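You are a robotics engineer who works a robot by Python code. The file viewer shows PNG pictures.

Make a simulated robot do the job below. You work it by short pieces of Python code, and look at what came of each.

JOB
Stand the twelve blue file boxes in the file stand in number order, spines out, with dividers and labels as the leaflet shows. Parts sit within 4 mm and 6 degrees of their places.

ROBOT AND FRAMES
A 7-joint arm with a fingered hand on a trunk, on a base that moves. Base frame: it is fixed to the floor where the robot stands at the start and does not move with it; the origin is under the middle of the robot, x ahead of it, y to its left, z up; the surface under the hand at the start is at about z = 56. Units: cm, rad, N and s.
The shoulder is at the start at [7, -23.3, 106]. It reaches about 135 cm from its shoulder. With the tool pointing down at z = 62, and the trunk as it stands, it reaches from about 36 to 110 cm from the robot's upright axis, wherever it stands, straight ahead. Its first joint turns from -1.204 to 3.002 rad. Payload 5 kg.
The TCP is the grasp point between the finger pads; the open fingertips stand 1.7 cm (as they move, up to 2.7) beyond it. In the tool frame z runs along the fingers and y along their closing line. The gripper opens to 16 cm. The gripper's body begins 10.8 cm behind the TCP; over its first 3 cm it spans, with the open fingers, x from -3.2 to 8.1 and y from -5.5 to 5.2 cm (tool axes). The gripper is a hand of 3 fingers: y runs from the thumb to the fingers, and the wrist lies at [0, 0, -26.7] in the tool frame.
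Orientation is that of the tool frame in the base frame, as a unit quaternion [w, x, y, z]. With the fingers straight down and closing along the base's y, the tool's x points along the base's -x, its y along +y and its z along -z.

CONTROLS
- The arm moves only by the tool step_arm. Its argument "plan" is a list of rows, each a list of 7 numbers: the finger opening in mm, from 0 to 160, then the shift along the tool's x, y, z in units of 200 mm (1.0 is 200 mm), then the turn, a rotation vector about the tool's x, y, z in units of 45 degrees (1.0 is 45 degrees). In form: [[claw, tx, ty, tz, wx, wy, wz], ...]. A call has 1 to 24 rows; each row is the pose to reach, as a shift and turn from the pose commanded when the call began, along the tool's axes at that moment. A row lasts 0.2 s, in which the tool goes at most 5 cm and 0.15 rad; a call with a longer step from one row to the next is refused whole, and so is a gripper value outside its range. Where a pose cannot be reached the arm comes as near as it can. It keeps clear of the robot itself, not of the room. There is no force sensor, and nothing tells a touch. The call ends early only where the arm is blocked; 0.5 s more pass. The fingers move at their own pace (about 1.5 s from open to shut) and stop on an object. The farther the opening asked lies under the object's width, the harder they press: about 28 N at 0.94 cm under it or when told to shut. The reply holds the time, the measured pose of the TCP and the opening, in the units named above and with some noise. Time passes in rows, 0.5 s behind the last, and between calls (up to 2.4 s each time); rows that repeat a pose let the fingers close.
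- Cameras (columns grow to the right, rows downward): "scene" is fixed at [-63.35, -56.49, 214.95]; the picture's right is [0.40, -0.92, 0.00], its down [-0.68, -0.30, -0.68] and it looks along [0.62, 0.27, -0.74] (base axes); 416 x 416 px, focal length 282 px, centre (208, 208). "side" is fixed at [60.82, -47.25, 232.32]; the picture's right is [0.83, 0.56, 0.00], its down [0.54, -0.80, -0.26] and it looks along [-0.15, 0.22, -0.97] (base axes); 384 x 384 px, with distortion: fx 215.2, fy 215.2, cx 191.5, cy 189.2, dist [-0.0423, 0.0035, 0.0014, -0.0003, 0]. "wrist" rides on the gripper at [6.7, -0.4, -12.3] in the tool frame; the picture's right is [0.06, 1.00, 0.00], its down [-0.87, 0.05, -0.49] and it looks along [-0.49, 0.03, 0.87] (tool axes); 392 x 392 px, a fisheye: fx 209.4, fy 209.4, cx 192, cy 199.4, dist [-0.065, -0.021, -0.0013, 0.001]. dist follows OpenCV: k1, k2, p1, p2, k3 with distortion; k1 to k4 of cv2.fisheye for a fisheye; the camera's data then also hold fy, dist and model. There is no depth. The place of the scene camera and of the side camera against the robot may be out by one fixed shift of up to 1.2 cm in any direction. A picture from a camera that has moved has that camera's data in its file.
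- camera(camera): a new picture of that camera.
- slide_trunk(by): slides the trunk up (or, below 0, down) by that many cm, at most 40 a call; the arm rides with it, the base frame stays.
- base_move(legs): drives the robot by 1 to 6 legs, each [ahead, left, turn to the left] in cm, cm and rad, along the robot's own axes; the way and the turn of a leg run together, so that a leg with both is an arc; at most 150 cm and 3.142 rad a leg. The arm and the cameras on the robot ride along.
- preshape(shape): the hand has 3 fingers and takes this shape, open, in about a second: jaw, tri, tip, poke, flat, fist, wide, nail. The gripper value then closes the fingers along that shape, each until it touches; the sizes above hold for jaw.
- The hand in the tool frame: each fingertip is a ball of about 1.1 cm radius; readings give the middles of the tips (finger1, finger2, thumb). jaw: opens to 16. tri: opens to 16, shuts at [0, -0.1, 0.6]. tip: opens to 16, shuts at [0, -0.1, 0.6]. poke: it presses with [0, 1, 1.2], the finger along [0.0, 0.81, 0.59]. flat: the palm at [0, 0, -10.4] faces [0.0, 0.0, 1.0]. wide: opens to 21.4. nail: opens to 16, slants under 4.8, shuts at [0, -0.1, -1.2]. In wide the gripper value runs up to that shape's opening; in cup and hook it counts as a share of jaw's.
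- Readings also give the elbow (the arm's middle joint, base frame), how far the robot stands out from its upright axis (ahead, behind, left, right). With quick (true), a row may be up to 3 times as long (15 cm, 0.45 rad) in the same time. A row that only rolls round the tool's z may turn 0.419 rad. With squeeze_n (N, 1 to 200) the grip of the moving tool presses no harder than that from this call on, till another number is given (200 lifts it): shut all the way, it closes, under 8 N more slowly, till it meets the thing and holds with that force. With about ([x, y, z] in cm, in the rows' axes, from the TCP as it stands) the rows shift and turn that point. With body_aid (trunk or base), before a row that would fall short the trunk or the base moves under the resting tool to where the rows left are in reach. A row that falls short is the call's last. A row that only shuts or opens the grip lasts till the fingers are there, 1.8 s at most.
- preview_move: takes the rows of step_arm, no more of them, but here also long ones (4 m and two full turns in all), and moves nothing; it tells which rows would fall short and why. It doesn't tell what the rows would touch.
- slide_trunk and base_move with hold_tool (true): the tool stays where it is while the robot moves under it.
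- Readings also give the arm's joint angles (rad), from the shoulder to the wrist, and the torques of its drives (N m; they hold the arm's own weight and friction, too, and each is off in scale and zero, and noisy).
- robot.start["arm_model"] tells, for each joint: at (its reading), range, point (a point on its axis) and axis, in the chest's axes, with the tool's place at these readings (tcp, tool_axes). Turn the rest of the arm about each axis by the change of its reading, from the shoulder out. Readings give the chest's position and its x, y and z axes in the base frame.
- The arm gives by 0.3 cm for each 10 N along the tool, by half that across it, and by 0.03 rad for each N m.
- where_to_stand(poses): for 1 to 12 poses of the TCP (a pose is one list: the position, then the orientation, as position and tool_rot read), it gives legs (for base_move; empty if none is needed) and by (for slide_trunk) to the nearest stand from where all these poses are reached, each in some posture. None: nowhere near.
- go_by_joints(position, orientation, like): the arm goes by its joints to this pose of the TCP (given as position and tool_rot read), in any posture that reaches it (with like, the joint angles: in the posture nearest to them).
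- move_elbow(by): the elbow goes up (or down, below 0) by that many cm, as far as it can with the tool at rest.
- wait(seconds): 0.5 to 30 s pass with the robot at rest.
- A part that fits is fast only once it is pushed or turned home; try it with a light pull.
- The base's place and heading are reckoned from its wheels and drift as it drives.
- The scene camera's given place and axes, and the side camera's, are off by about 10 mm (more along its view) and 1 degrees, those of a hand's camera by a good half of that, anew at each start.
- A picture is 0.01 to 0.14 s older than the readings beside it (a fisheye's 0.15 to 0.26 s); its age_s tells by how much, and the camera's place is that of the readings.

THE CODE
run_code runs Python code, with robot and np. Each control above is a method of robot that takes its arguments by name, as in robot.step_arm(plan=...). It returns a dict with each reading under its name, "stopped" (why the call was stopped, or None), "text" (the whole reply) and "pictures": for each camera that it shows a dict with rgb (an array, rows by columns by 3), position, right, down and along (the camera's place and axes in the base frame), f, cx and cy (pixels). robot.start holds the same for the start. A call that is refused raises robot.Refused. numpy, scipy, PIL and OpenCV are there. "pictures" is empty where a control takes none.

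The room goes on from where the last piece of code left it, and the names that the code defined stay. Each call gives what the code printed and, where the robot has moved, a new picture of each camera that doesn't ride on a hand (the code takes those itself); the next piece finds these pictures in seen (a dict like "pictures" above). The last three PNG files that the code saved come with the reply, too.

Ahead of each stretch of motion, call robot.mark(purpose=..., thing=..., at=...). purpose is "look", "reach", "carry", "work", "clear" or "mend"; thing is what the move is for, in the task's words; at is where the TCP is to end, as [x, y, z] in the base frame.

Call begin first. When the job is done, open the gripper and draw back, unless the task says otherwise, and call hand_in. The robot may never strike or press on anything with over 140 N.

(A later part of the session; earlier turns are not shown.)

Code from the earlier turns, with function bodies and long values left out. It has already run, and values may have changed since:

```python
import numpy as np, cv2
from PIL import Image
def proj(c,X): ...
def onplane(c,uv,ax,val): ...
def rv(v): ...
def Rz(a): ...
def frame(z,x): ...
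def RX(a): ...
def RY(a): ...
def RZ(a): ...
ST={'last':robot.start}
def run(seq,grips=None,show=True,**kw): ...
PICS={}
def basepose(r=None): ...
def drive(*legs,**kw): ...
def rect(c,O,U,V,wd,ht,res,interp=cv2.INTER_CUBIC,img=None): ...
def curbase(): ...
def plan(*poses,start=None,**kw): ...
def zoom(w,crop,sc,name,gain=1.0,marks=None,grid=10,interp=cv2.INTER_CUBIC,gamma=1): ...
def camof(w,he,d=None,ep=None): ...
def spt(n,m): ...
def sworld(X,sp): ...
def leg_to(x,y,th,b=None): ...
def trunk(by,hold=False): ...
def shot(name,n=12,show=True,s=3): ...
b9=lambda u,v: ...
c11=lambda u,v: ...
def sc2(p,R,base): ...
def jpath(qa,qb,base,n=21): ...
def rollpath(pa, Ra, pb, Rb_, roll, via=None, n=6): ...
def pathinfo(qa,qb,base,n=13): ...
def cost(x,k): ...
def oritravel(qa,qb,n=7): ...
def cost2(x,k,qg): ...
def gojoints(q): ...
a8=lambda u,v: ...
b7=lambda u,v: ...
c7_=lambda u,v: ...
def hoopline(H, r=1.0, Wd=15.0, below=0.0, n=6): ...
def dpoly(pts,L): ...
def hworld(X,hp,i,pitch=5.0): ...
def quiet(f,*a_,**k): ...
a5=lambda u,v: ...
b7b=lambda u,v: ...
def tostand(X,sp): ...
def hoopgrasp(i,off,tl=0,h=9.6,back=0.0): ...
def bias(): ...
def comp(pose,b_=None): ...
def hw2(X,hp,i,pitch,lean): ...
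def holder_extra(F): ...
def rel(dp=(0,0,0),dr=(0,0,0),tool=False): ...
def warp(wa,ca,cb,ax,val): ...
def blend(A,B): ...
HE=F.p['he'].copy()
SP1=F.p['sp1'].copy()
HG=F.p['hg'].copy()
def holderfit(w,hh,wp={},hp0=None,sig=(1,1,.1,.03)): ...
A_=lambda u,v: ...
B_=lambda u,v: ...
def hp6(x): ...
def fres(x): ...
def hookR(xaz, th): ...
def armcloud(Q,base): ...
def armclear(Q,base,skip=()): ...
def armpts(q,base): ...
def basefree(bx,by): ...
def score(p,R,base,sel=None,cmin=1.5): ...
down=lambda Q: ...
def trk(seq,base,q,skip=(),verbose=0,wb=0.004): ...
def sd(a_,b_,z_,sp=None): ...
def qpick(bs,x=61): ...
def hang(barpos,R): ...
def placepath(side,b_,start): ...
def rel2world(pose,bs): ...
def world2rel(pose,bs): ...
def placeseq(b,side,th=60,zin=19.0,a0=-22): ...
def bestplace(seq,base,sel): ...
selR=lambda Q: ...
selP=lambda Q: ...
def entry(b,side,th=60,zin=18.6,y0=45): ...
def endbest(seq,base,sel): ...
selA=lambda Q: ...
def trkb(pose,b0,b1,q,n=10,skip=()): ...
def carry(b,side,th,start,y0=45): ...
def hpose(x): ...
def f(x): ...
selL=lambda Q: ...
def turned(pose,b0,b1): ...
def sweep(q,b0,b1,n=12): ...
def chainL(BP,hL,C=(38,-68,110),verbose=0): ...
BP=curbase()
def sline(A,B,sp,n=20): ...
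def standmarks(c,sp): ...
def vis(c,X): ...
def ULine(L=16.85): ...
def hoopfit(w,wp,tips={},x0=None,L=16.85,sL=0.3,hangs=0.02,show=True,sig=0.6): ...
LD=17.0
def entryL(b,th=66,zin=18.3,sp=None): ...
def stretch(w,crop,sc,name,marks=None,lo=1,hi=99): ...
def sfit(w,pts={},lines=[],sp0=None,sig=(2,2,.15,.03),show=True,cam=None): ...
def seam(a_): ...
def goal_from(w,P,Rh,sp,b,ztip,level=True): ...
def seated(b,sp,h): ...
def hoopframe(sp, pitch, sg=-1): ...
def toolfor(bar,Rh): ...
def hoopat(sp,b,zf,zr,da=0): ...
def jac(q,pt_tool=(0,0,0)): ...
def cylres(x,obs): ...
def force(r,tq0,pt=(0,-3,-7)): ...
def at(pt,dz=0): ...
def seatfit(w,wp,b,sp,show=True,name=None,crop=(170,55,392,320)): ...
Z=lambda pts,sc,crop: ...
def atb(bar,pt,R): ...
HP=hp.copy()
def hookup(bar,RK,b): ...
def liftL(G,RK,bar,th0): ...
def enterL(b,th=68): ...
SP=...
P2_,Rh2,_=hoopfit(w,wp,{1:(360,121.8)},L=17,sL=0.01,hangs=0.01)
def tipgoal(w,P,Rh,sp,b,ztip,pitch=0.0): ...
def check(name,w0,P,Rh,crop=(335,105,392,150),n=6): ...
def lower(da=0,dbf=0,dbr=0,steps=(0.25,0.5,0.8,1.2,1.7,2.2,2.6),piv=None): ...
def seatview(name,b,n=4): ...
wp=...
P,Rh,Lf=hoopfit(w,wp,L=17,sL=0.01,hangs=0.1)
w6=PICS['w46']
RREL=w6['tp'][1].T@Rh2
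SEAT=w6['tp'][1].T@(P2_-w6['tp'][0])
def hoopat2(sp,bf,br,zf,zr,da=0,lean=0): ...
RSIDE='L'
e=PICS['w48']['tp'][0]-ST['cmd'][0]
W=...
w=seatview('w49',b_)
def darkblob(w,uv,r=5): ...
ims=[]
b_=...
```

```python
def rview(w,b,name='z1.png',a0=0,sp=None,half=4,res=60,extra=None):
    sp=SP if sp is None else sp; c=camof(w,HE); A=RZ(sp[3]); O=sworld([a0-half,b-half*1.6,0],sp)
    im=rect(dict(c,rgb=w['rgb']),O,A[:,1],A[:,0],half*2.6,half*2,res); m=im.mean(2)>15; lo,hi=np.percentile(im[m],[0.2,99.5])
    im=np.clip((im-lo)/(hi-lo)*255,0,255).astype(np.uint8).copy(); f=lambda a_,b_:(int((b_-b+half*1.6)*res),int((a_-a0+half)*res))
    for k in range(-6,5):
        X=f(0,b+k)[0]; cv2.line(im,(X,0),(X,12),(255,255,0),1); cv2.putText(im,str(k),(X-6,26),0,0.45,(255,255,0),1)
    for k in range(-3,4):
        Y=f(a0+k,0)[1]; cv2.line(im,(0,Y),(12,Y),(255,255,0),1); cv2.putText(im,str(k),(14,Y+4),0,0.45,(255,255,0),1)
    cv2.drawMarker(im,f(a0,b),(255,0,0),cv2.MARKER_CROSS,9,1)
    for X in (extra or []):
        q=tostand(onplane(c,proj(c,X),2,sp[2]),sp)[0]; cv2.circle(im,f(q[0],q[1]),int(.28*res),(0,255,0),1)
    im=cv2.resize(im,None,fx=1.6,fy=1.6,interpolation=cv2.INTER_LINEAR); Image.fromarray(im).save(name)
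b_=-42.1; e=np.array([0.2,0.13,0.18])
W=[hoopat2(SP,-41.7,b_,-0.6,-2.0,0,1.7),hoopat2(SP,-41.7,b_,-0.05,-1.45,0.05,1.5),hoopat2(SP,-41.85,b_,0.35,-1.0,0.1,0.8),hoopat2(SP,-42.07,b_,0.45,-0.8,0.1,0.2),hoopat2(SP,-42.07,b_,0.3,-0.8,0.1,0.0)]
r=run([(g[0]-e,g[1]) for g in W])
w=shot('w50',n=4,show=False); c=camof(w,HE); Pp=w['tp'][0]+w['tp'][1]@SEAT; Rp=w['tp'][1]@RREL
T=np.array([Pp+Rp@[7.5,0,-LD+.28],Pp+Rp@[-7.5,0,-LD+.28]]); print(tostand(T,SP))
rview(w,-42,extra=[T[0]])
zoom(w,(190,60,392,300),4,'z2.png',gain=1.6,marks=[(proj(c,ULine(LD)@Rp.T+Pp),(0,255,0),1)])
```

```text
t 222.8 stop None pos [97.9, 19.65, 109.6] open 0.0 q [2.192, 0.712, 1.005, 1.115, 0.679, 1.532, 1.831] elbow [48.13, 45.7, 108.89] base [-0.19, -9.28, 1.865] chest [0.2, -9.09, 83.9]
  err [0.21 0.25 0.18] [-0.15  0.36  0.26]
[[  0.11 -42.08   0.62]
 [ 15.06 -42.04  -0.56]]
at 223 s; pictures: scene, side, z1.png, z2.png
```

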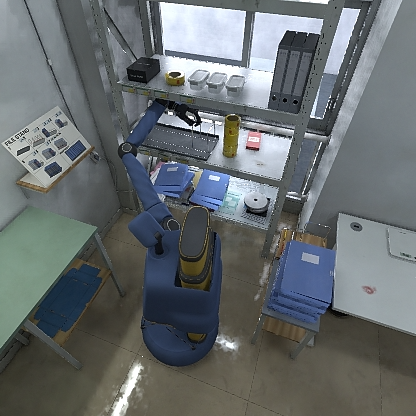

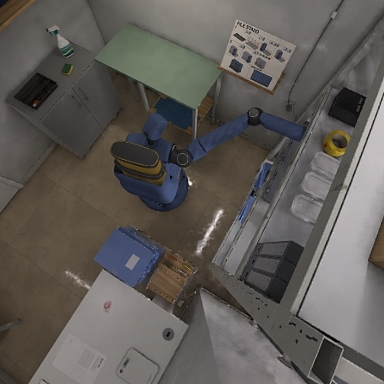

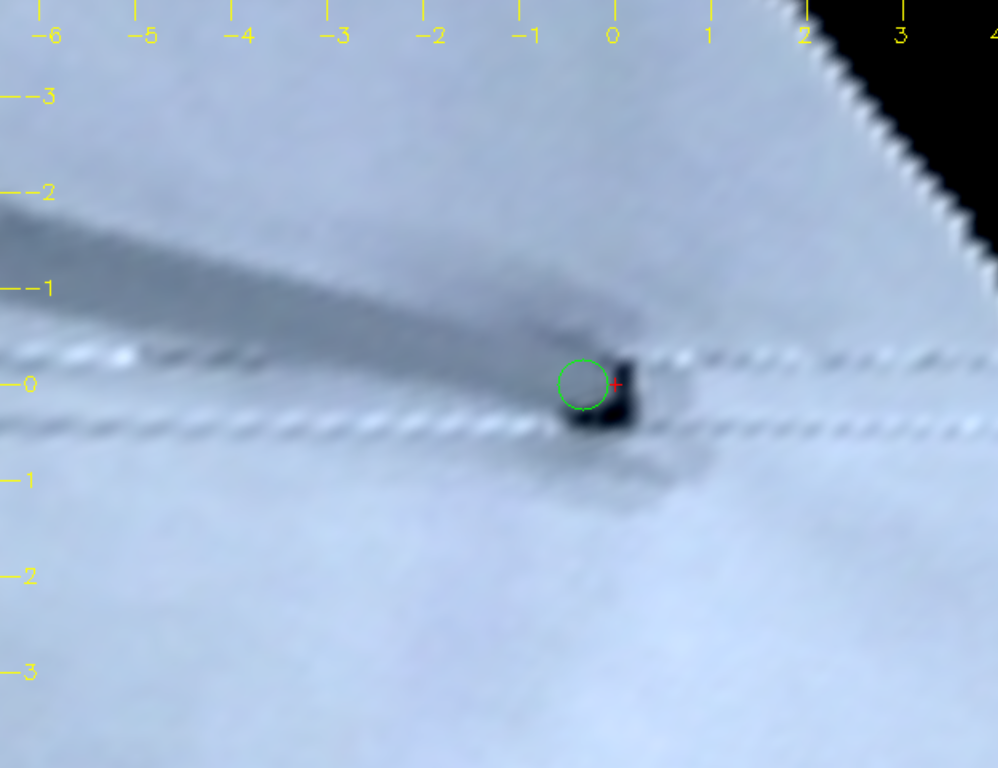

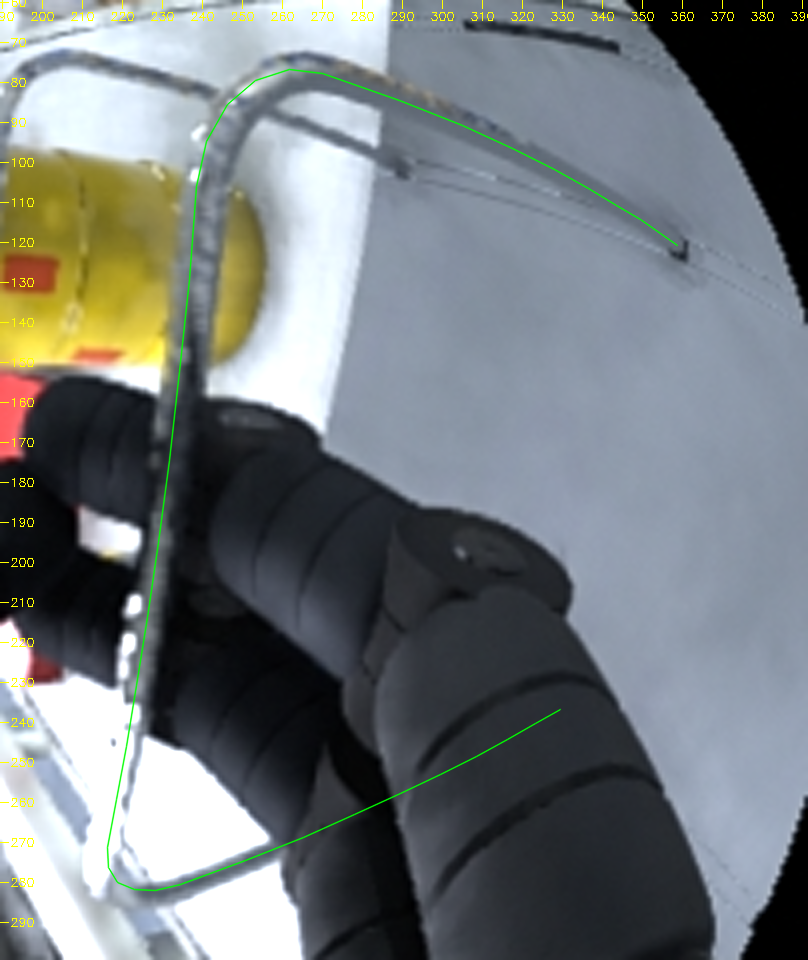

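```python
W=[hoopat2(SP,-42.12,b_,0.05,-0.8,0.15),hoopat2(SP,-42.12,b_,-0.25,-0.8,0.2),hoopat2(SP,-42.12,b_,-0.6,-0.8,0.2),hoopat2(SP,-42.1,b_,-1.0,-1.0,0.1),hoopat2(SP,b_,b_,-1.5,-1.5,0,-0.5),hoopat2(SP,b_,b_,-1.9,-1.9,0,-1)]
r=run([(g[0]-e,g[1]) for g in W])
w=seatview('w51',b_); rview(w,-42)
```

```text
t 224.5 stop None pos [96.59, 19.21, 108.01] open 0.0 q [2.138, 0.675, 1.021, 1.215, 0.661, 1.447, 1.864] elbow [46.25, 47.94, 107.97] base [-0.19, -9.28, 1.865] chest [0.19, -9.08, 83.9]
  err [0.28 0.23 0.21] [-0.25  0.47  0.54]
at 224 s; pictures: scene, side, z2.png, z1.png
```

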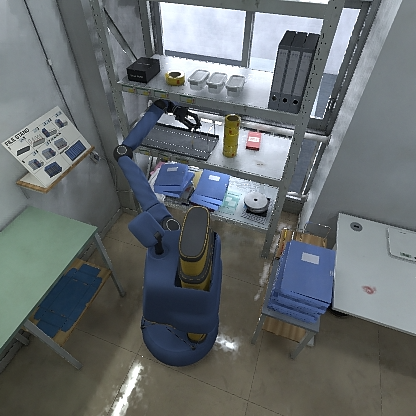

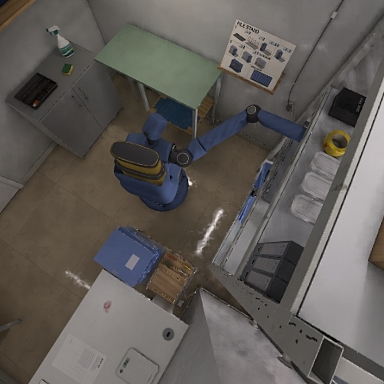

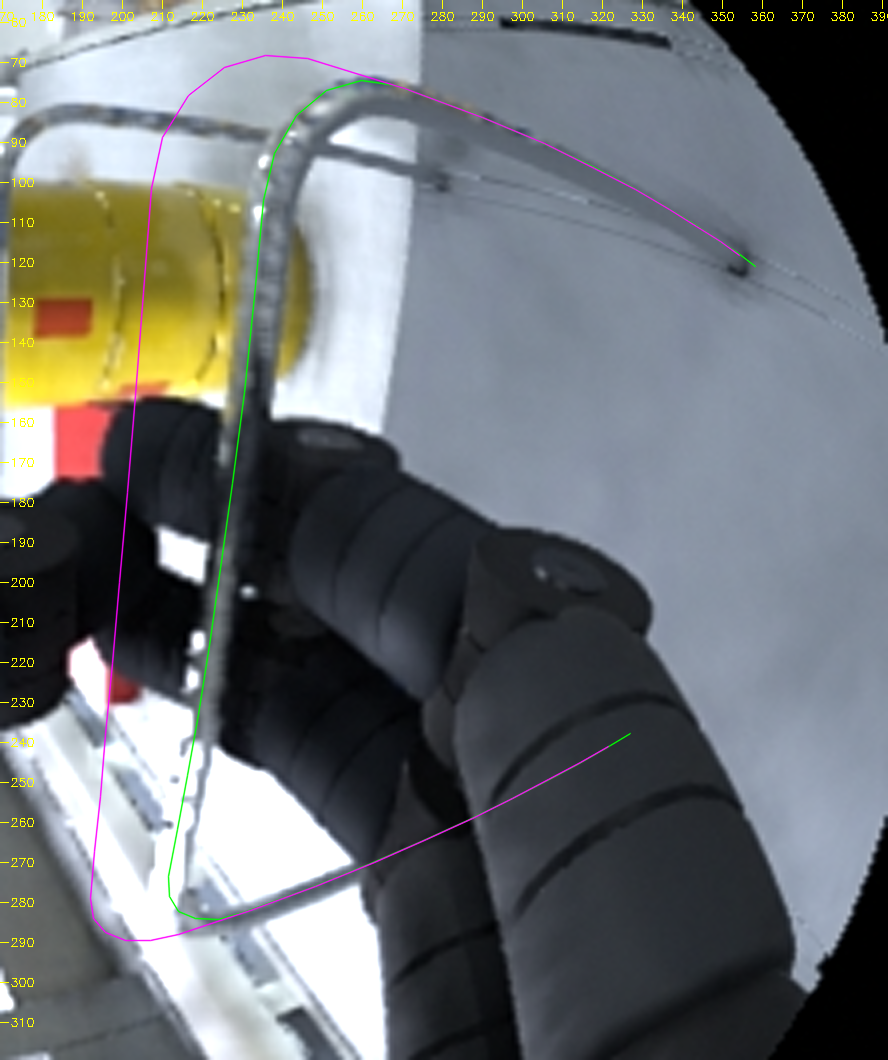

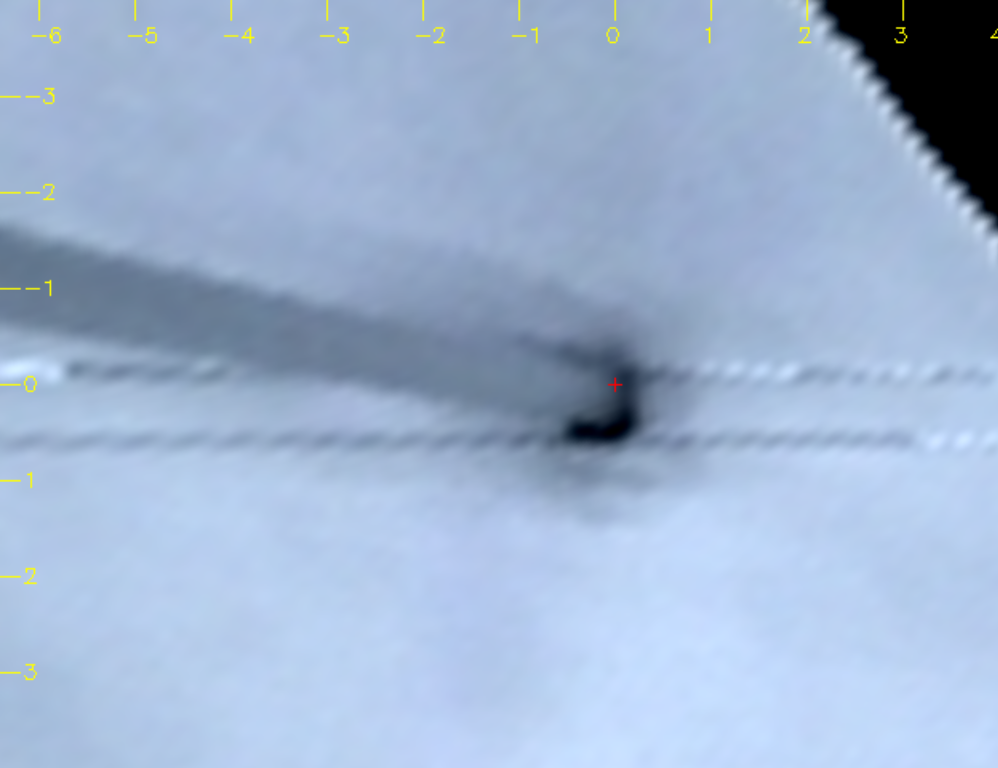

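```python
def releaseL(b,lean=-0.8,goE=None):
    p0,R0=ST['cmd']; bd=RZ(SP[3])[:,1]; E=goE or hang(sd(-25,-42,18.6,SP),hookR(183.9,66))
    robot.mark(purpose='clear',thing='divider',at=[float(x) for x in E[0]])
    barL=sworld([7.5,b+lean,15.45],SP)-e
    pre=[(p0+[0,0,0.45]+0.3*lean*bd,R0),(p0+[0,0,0.45]+lean*bd,R0),(p0+[0,0,-0.5]+lean*bd,R0)]
    o1=atb(barL,(0.2,-2.0),R0); o2=atb(barL,(0,0.8),R0); o3=atb(barL,(0,4.8),R0)
    seq=pre+[o1]+plan(o2,o3,start=o1,v=2.6,ease=(True,False))+plan((o3[0]+RZ(SP[3])@[-8,2,0.5],R0),E,start=o3,ease=(False,True))
    o=trk(seq,curbase(),ST['last']['joint angles']); print(o['m'],o['cl'],o['q'],sweep(o['q'],curbase(),BP))
    run(seq,[0,0,32]+[32]*(len(seq)-3))
releaseL(-42.1)
robot.mark(purpose='reach',thing='divider',at=[51,-78,73])
drive([0,0,0.46-basepose()[2]])
bar=hw2([7.5,0,14.25],HP,0,5,0)[0]; RK=hookR(93.5,32); G=bar-RK@[0,0,-1.3]; HOV=(G-8*RK[:,2],RK)
seq=plan(([54,-73,99],hookR(97,48)),HOV); o=trk(seq,curbase(),ST['last']['joint angles']); print(o['m'],o['cl'],o['q'])
run(seq,26)
w=shot('w52',n=4); c=camof(w,HE)
zoom(w,(100,60,350,240),4,'z1.png',gain=1.4,marks=[(proj(c,hworld([x_,0,0],HP,i)),(255,0,0)) for x_ in (0,15) for i in range(5)]+[(proj(c,hw2(hoopline(HG[0],HG[1]),HP,i,5,0)),(0,255,0),1) for i in (0,4)])
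```

```text
0.41 (3.8, 'beam', 8) [1.78 0.29 0.77 1.88 0.79 1.27 1.56] (4.3, 'beam')
t 228.1 stop None pos [64.28, 17.08, 111.76] open 3.12 q [1.766, 0.325, 0.71, 1.885, 0.871, 1.255, 1.573] elbow [24.74, 58.37, 96.92] base [-0.19, -9.28, 1.865] chest [0.03, -9.03, 83.84]
  err [ 0.14 -0.14  0.35] [0.17 0.18 0.36]
t 231.7 stop None pos [39.87, -66.62, 111.7] open 3.12 q [1.766, 0.323, 0.71, 1.885, 0.871, 1.255, 1.573] elbow [71.57, -18.56, 96.73] base [-0.65, -9.57, 0.52] chest [0.11, -9.7, 83.9]
  meas-cmd [ 0.29 -0.29  0.29] [ 0.31 -0.12  0.04]
0.43 (7.0, 'wallR', 4) [2.47 0.4  1.56 1.73 0.48 1.21 2.37]
t 235.0 stop None pos [54.81, -78.54, 79.89] open 2.72 q [2.443, 0.391, 1.517, 1.735, 0.569, 1.211, 2.403] elbow [57.52, -31.67, 122.75] base [-0.65, -9.57, 0.522] chest [0.08, -9.77, 83.87]
  err [ 0.35 -0.05  0.24] [0.35 0.21 0.11]
at 235 s; pictures: scene, side, w52.png, z1.png
```

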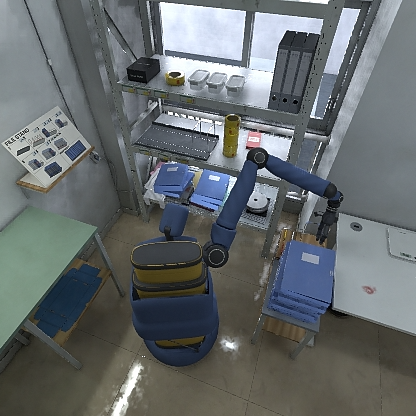

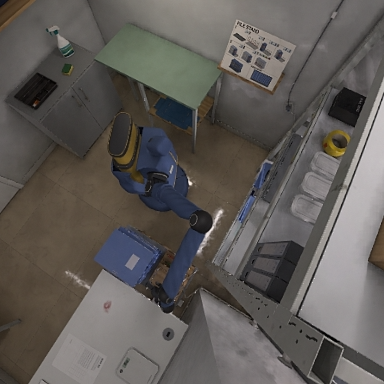

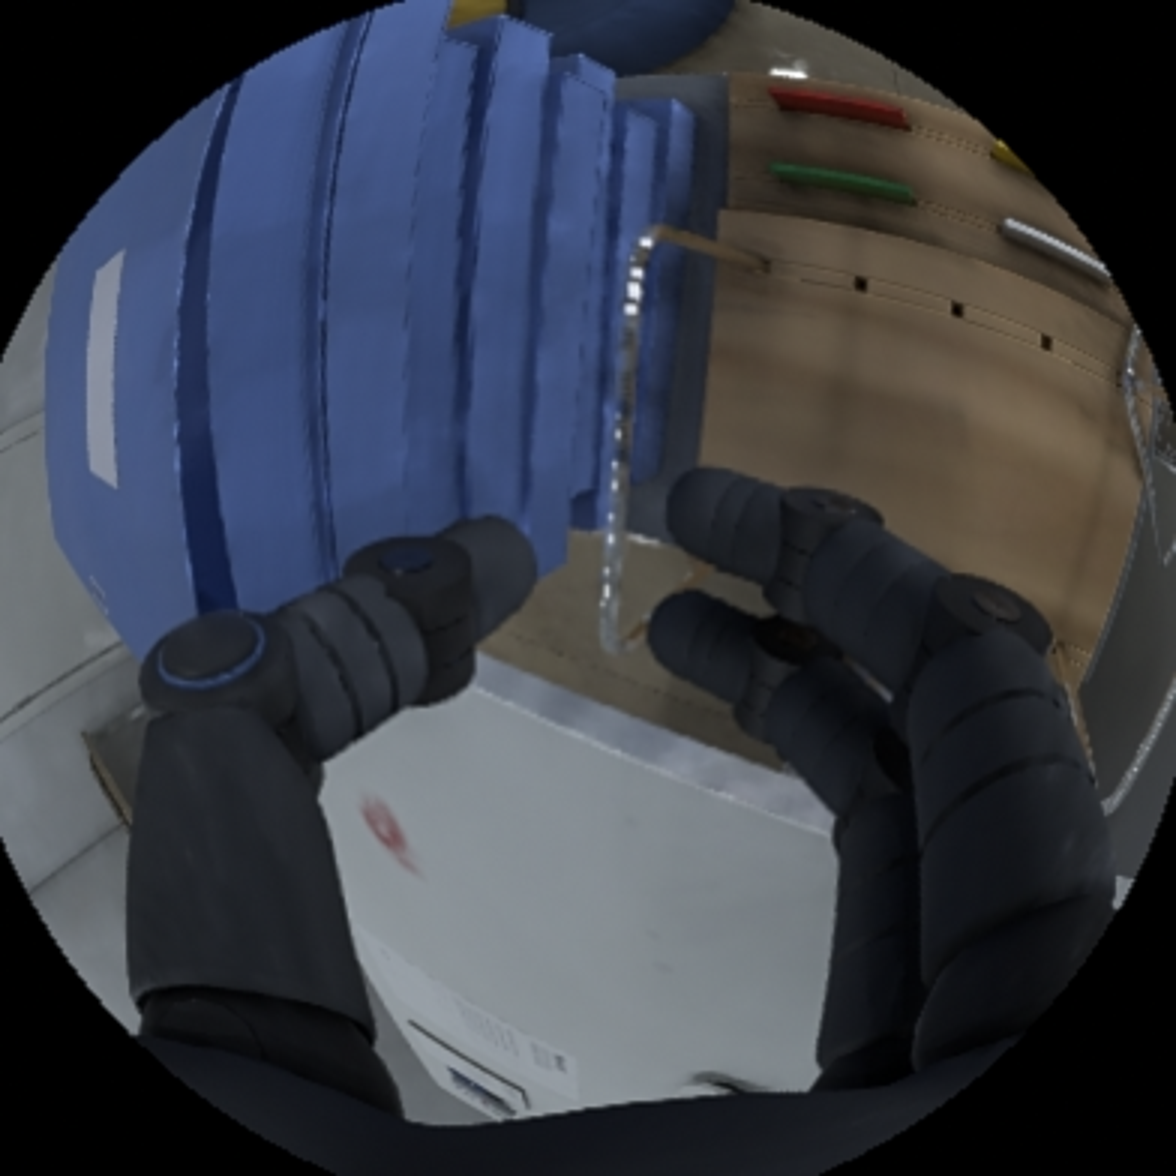

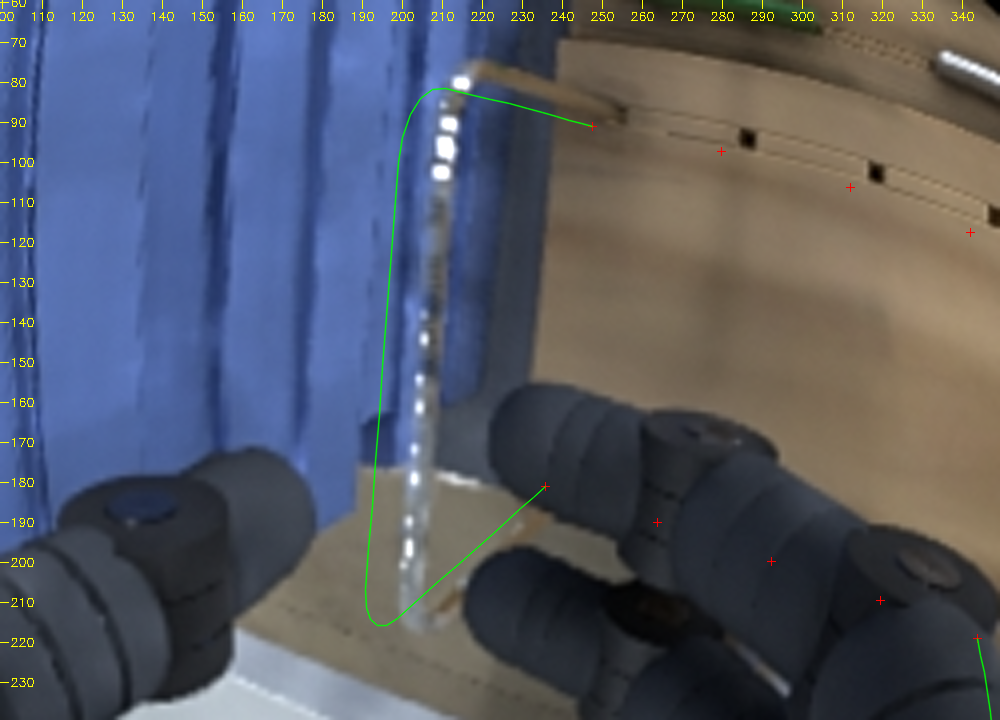

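```python
w=PICS['w52']
hh={('F',i):darkblob(w,uv,4) for i,uv in [(1,(286.5,94.3)),(2,(318.7,102.7)),(3,(348.5,113.7))]}
hp,lean=holderfit(w,hh,{0:np.array([(211.3,92),(209.3,110),(207.5,135),(205.6,160),(204,185),(202.8,205),(204.5,215.5),(220,76.5),(235,81.5)])},sig=(2,2,.1,.02))
HP=hp.copy(); bar=hw2([7.5,0,14.25],hp,0,5,lean[0])[0]; RK=hookR(np.degrees(hp[3])+180,32)
G=hookup(bar,RK,-30); r=liftL(G,RK,bar,32)
w=shot('w53',n=2)
```

```text
hp [ 51.39 -70.55  59.74  -1.49] [0.07 0.05 0.08 0.01] lean [-0.01  0.    0.    0.    0.  ] res [-0.   0.1  0.1  0.2 -0.3  0.4 -1.   0.1  0.4  0.6  0.1 -0.6  0.4  0.2 -0.3]
t 237.3 stop None pos [51.85, -78.15, 73.19] open 0.01 q [2.361, 0.419, 1.532, 1.838, 0.576, 1.058, 2.356] elbow [60.77, -31.66, 119.35] base [-0.65, -9.57, 0.522] chest [0.08, -9.76, 83.84]
  err [ 0.45 -0.07  0.3 ] [ 0.41 -0.09  0.25]
0.5 (6.3, 'sh1', 15) [1.79 0.23 0.79 1.86 0.79 1.3  1.58] (3.9, 'beam')
t 241.1 stop None pos [42.7, -64.99, 111.99] open 0.01 q [1.777, 0.257, 0.73, 1.869, 0.859, 1.276, 1.581] elbow [70.44, -14.95, 97.73] base [-0.65, -9.57, 0.522] chest [0.2, -9.48, 83.73]
  err [ 0.1  -0.24  0.28] [0.25 0.05 0.61]
at 242 s; pictures: scene, side, w53.png
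```

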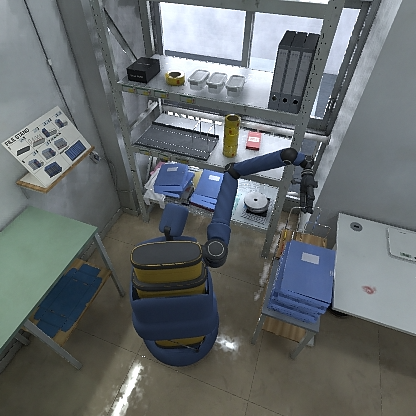

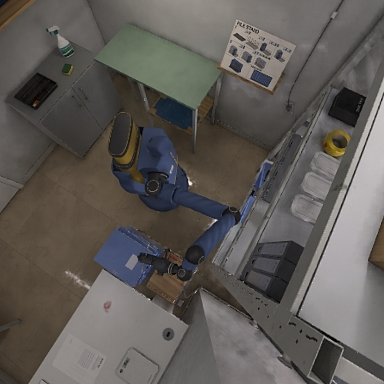

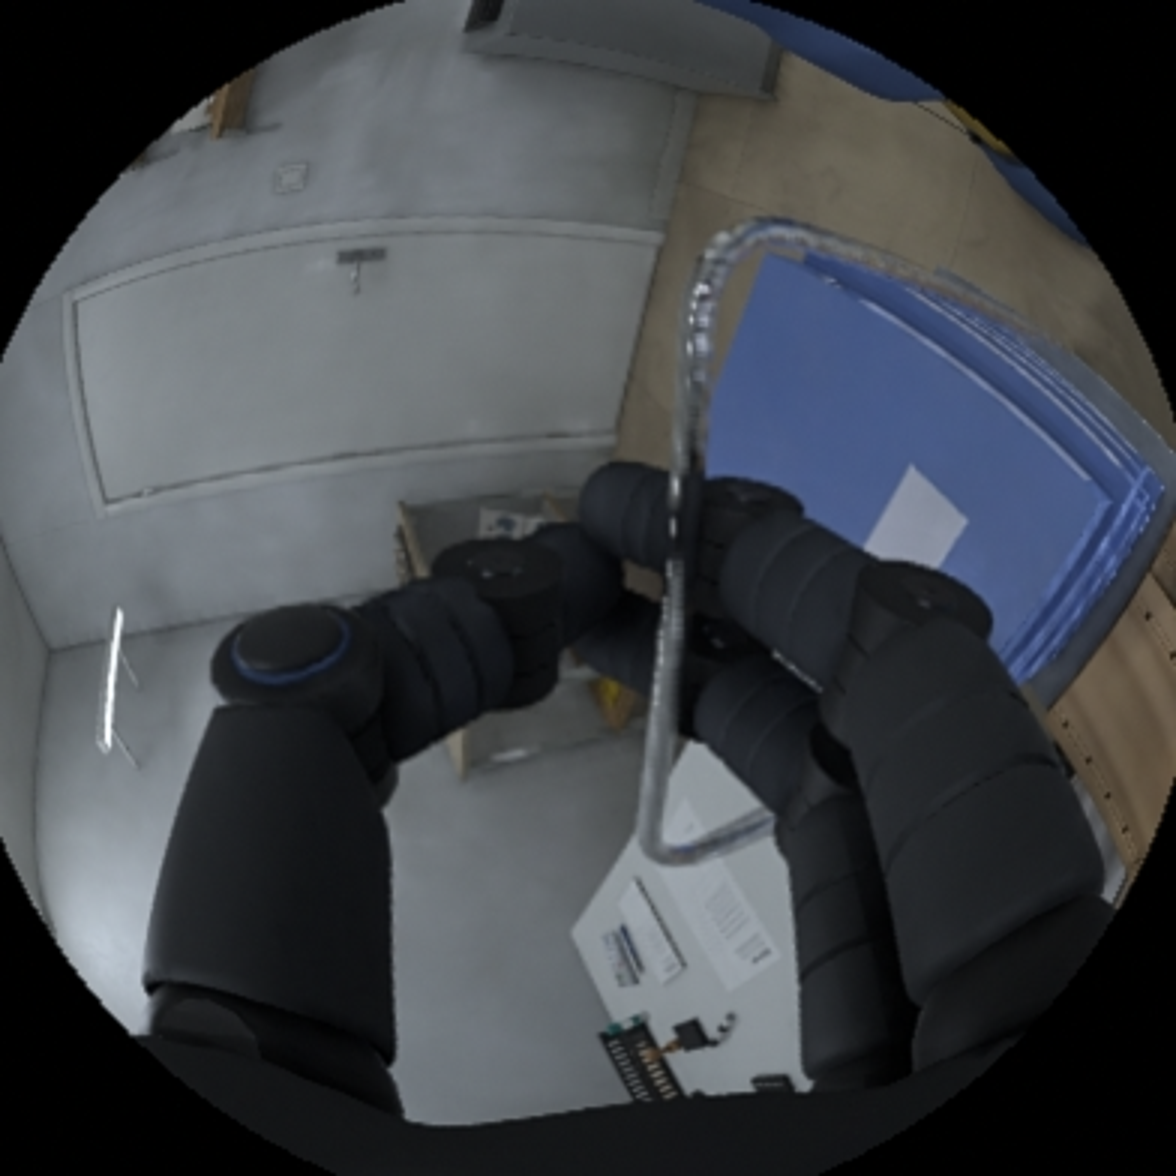

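```python
_armclear0=globals().get('_armclear0',armclear)
def base1(base):
    p=sworld(tostand([base[0],base[1],0],SP)[0],SP1); return (p[0],p[1],base[2]-SP[3]+SP1[3],base[3])
def armclear(Q,base,skip=()): return _armclear0(Q,base1(base),skip)
drive([0,0,1.8-basepose()[2]])
w=shot('w54',n=4,show=False); c=camof(w,HE)
zoom(w,(190,60,392,330),4,'z1.png',gain=1.6,marks=standmarks(c,SP))
```

```text
t 248.2 stop None pos [65.65, 14.91, 111.92] open 0.01 q [1.777, 0.258, 0.731, 1.868, 0.859, 1.278, 1.581] elbow [26.5, 56.49, 97.46] base [-0.1, -9.21, 1.783] chest [0.03, -9.02, 83.6]
  meas-cmd [ 0.01 -0.25  0.21] [0.08 0.32 0.61]
at 250 s; pictures: scene, side, z1.png
```

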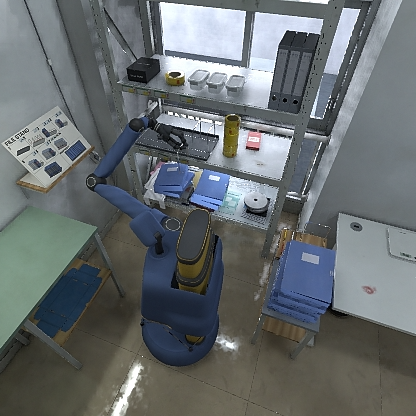

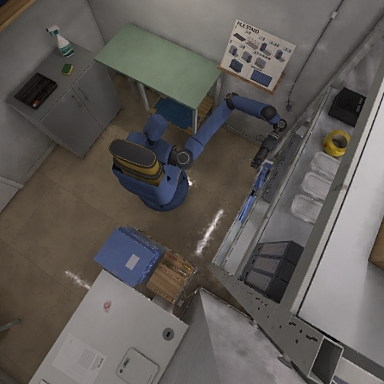

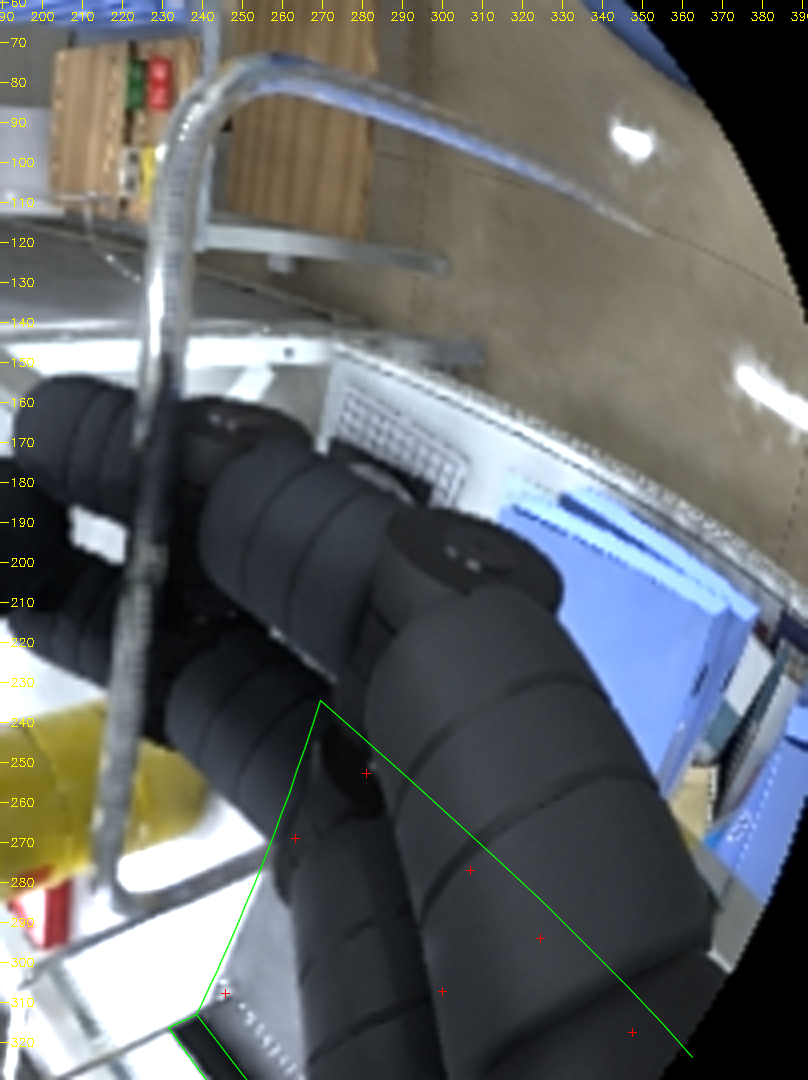

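```python
w=PICS['w54']
wp=Z([(640,228),(570,186),(490,148),(410,112),(330,83),(275,73),(228,85),(195,115),(177,165),(168,260),(158,380),(148,500),(135,610),(122,730),(110,830),(107,880),(118,903),(150,903),(200,884),(255,862)],4,(190,60))
P,Rh,_=hoopfit(w,wp,L=17,sL=0.01,hangs=0.004)
def setgrasp(w,P,Rh):
    global RREL,SEAT
    RREL=w['tp'][1].T@Rh; SEAT=w['tp'][1].T@(P-w['tp'][0])
setgrasp(w,P,Rh)
def hoopgoal(sp,a_,b,z,th,pitch=0,yaw=0):
    """tool pose: bar middle at (a,b,z) in the stand, bar along a, hand tilted by th"""
    xd=RZ(sp[3]+np.radians(yaw))@RY(np.radians(pitch))@[-1 if RSIDE=='L' else 1,0,0]
    R=hookR(np.degrees(np.arctan2(xd[1],xd[0])),th); R=rv(np.cross(R@RREL[:,0],xd))@R
    return (sworld([a_,b,z],sp)-R@SEAT,R)
e=np.array([0.2,0.15,0.1])
def G_(*a,**k):
    g=hoopgoal(*a,**k); return (g[0]-e,g[1])
b=-30
seq=plan(G_(SP,-10,b-1,18.9,68),G_(SP,7.5,b,18.9,68),v=3.6)+[G_(SP,7.5,b,z_,68) for z_ in (18.5,18.1)]
o=trk(seq,curbase(),ST['last']['joint angles'],verbose=3); print(o['m'],o['cl'],o['q'])
assert o['cl'][0]>1 and o['m']>0.08
run(seq)
w=shot('w55',n=6,show=False); c=camof(w,HE)
Pp=w['tp'][0]+w['tp'][1]@SEAT; Rp=w['tp'][1]@RREL; T=np.array([Pp+Rp@[7.5,0,-LD+.28],Pp+Rp@[-7.5,0,-LD+.28]]); print(tostand(T,SP))
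rview(w,b,extra=[T[0]])
zoom(w,(190,55,392,310),5,'z2.png',gain=1.6,marks=standmarks(c,SP)+[(proj(c,ULine(LD)@Rp.T+Pp),(0,255,0),1)])
```

```text
seat [ 0.17  1.36 -1.85] L 17.00 rot(deg, about x,y,z) [ 0.06 -0.35  4.11] rms 0.71 tips [57.83 16.31 94.52 72.73 18.01 94.43] sd [0.05 0.08 0.06 0.05 0.07 0.04]
0 [ 66.  17. 112.] [1.8  0.24 0.8  1.82 0.85 1.33 1.66] m 0.62 E [25. 56. 99.] 6.5 leaf
3 [ 72.  25. 111.] [1.95 0.21 1.03 1.59 0.76 1.53 1.86] m 0.48 E [ 25.  54. 106.] 5.7 beam
6 [ 81.  30. 111.] [2.08 0.33 1.18 1.33 0.64 1.66 1.93] m 0.34 E [ 32.  51. 110.] 3.1 beam
9 [ 92.  31. 111.] [2.18 0.51 1.25 1.04 0.55 1.77 1.94] m 0.23 E [ 43.  46. 112.] 3.1 beam
12 [ 95.  31. 111.] [2.21 0.59 1.27 0.93 0.51 1.81 1.92] m 0.20 E [ 47.  44. 111.] 5.3 beam
13 [ 95.  31. 111.] [2.2  0.59 1.27 0.93 0.51 1.8  1.92] m 0.20 E [ 47.  44. 111.] 5.7 beam
0.19 (2.3, 'beam', 7) [2.2  0.59 1.27 0.93 0.51 1.8  1.92]
t 255.7 stop None pos [95.15, 31.35, 110.76] open 0.01 q [2.204, 0.557, 1.253, 0.97, 0.538, 1.782, 1.932] elbow [45.21, 44.7, 111.95] base [-0.1, -9.22, 1.782] chest [0.21, -9.08, 83.59]
  err [-0.11  0.13  0.13] [0.17 0.03 0.62]
[[ -0.32 -30.69   1.42]
 [ 14.68 -30.53   1.42]]
at 258 s; pictures: scene, side, z1.png, z2.png
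```

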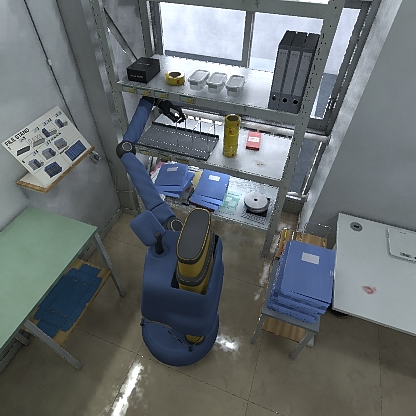

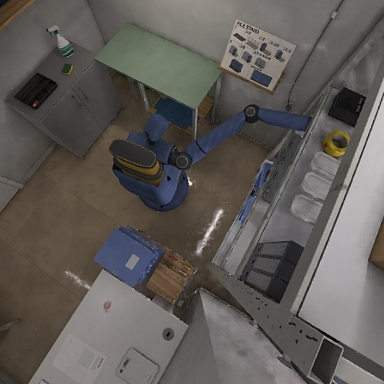

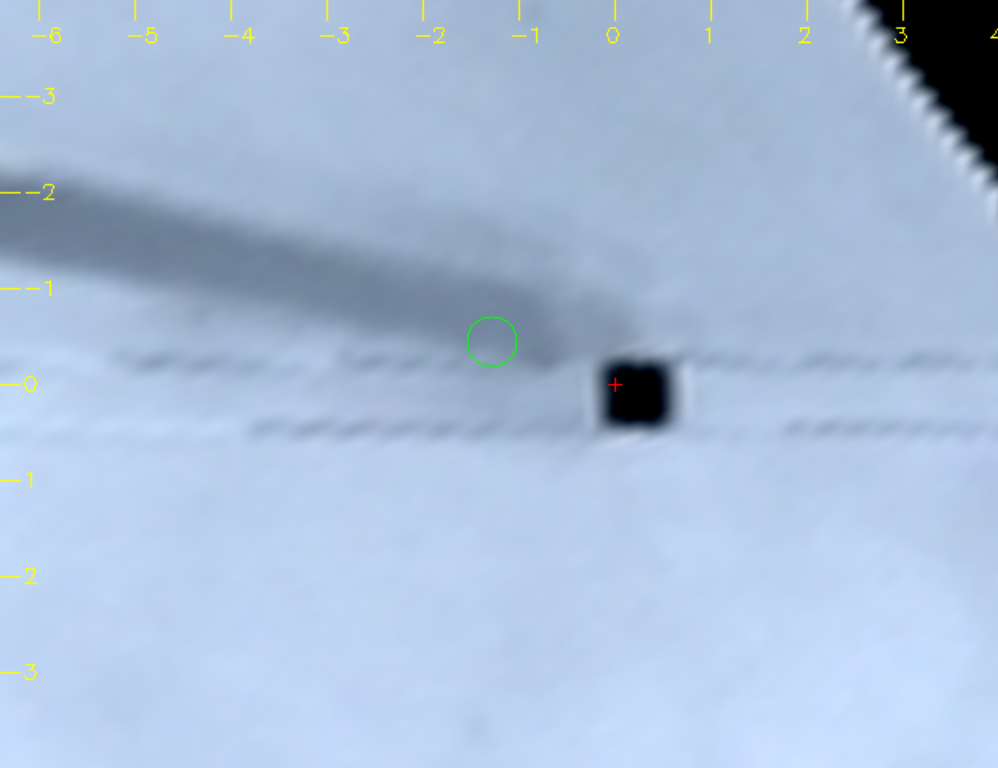

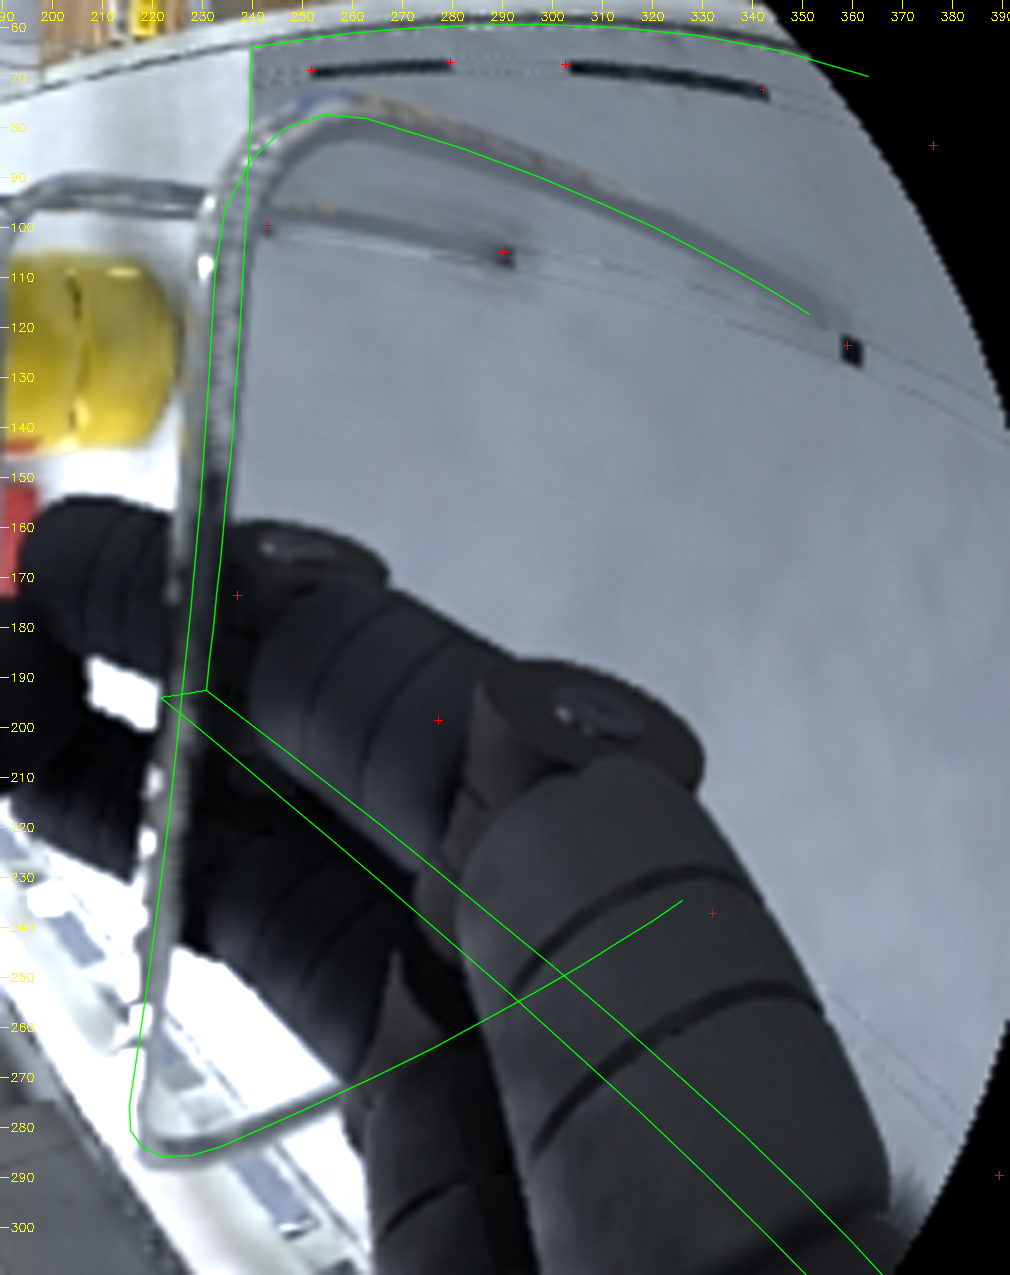

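```python
w=PICS['w55']; c=camof(w,HE)
SP=sfit(w,{'hF2':darkblob(w,(359.8,124.6),4),'sL2':(343.2,73.3),'sR2':(303,67.8),'sL3':(279.7,67.7),'sR3':(252,69.2)},[(seam(14.65),[(362,259),(375,272)]),(seam(15.35),[(362,264.5),(375,278)])],sp0=SP,sig=(1,1,.1,.01))
wp=Z([(147,1070),(143,1125),(152,1155),(185,1158),(250,1132),(330,1095),(160,950),(172,820),(205,480),(213,380),(218,270),(228,195),(262,140),(320,108),(380,118),(480,150),(600,200),(720,258),(800,303)],5,(190,55))
P,Rh,_=hoopfit(w,wp,L=17,sL=0.01,hangs=0.004); setgrasp(w,P,Rh)
def hangpose(w):
    p,R=w['tp']; x=R@RREL[:,0]; y=np.cross([0,0,1],x); y/=np.linalg.norm(y); return p+R@SEAT,np.stack([x,y,np.cross(x,y)],1)
def tipsof(w):
    P,Rh=hangpose(w); return np.array([P+Rh@[7.5,0,-LD+.28],P+Rh@[-7.5,0,-LD+.28]])
T=tipsof(w); print(tostand(T,SP),'apparent',tostand(onplane(c,proj(c,T[0]),2,SP[2]),SP))
rview(w,b,extra=[T[0]])
```

```text
sp [85.791, 63.236, 92.084, 0.071] dx [0.105, 0.246, 0.029, 0.001] sd [0.033, 0.068, 0.059, 0.003] res [-0.1  0.2 -0.8 -0.2  0.6  0.4  0.2 -0.3  0.2 -0.1  0.1 -1.1  1.2 -0.1]
seat [ 0.28  1.45 -1.72] L 17.00 rot(deg, about x,y,z) [0.23 0.26 5.34] rms 1.33 tips [ 87.48  32.63  93.02 102.4   34.16  93.09] sd [0.05 0.08 0.05 0.05 0.07 0.04]
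[[ -0.49 -30.58   1.22]
 [ 14.5  -30.11   1.28]] apparent [[ -0.6  -31.06   0.  ]]
at 258 s; pictures: z1.png
```

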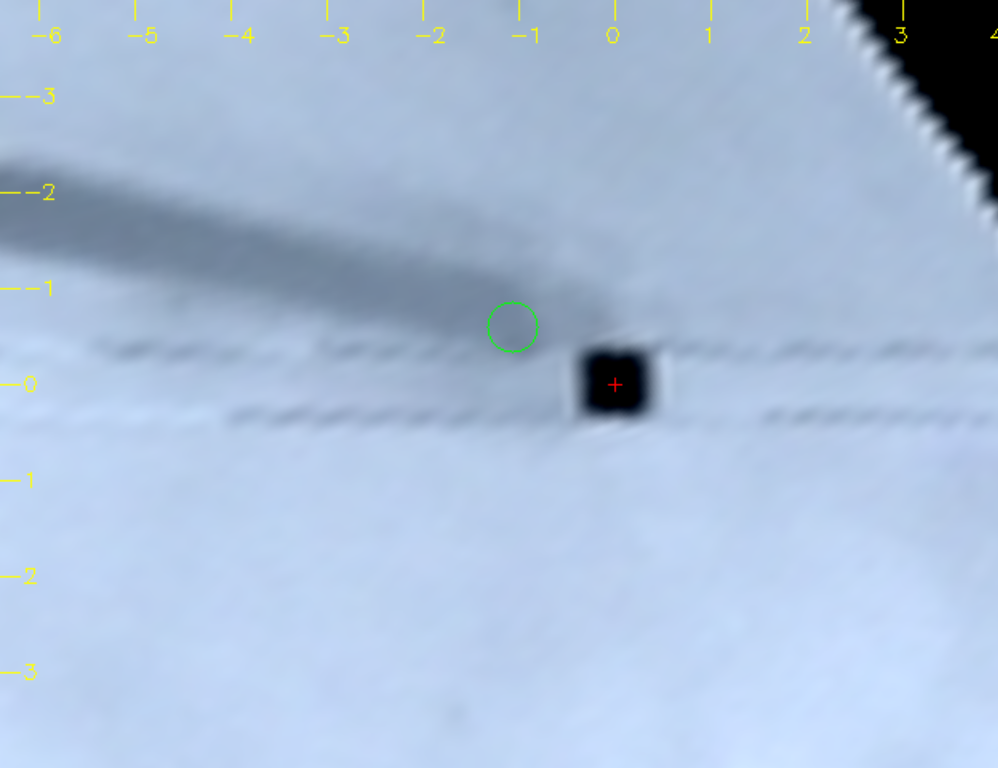

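```python
def shiftrows(da,dbf,dbr,dzs,dpitch=0,frac=None):
    p0,R0=ST['cmd']; A=RZ(SP[3]); c0=p0+R0@SEAT-[0,0,LD]; out=[]
    for i,z_ in enumerate(dzs):
        f=1 if frac is None else frac[i]
        Q=Rz(f*(dbr-dbf)/15)@rv(A[:,1]*np.radians(f*dpitch)); out.append((c0+Q@(p0-c0)+A@[f*da,f*(dbf+dbr)/2,0]-[0,0,z_],Q@R0))
    return out
def look(name,b,n=6,near=0):
    w=shot(name,n=n,show=False); c=camof(w,HE); T=tipsof(w); print('tips',tostand(T,SP),'apparent',tostand(onplane(c,proj(c,T[0]),2,SP[2]),SP))
    rview(w,b,extra=[T[0]],a0=near); P,Rh=hangpose(w)
    zoom(w,(190,55,392,310),4,'z2.png',gain=1.6,marks=[(proj(c,ULine(LD)@Rh.T+P),(0,255,0),1)]); return w
run(shiftrows(0.62,0.62,0.17,(0.2,0.45,0.65),dpitch=0.2,frac=(0.6,1,1)))
w=look('w56',b)
```

```text
t 260.7 stop None pos [95.52, 31.64, 110.17] open 0.01 q [2.211, 0.583, 1.272, 0.929, 0.51, 1.831, 1.929] elbow [46.51, 44.19, 111.16] base [-0.1, -9.22, 1.782] chest [0.23, -9.08, 83.59]
  err [-0.33 -0.01  0.19] [-0.23  0.17  0.59]
tips [[ -0.11 -30.02   0.77]
 [ 14.89 -30.     0.73]] apparent [[ -0.19 -30.33   0.  ]]
at 263 s; pictures: scene, side, z1.png, z2.png
```

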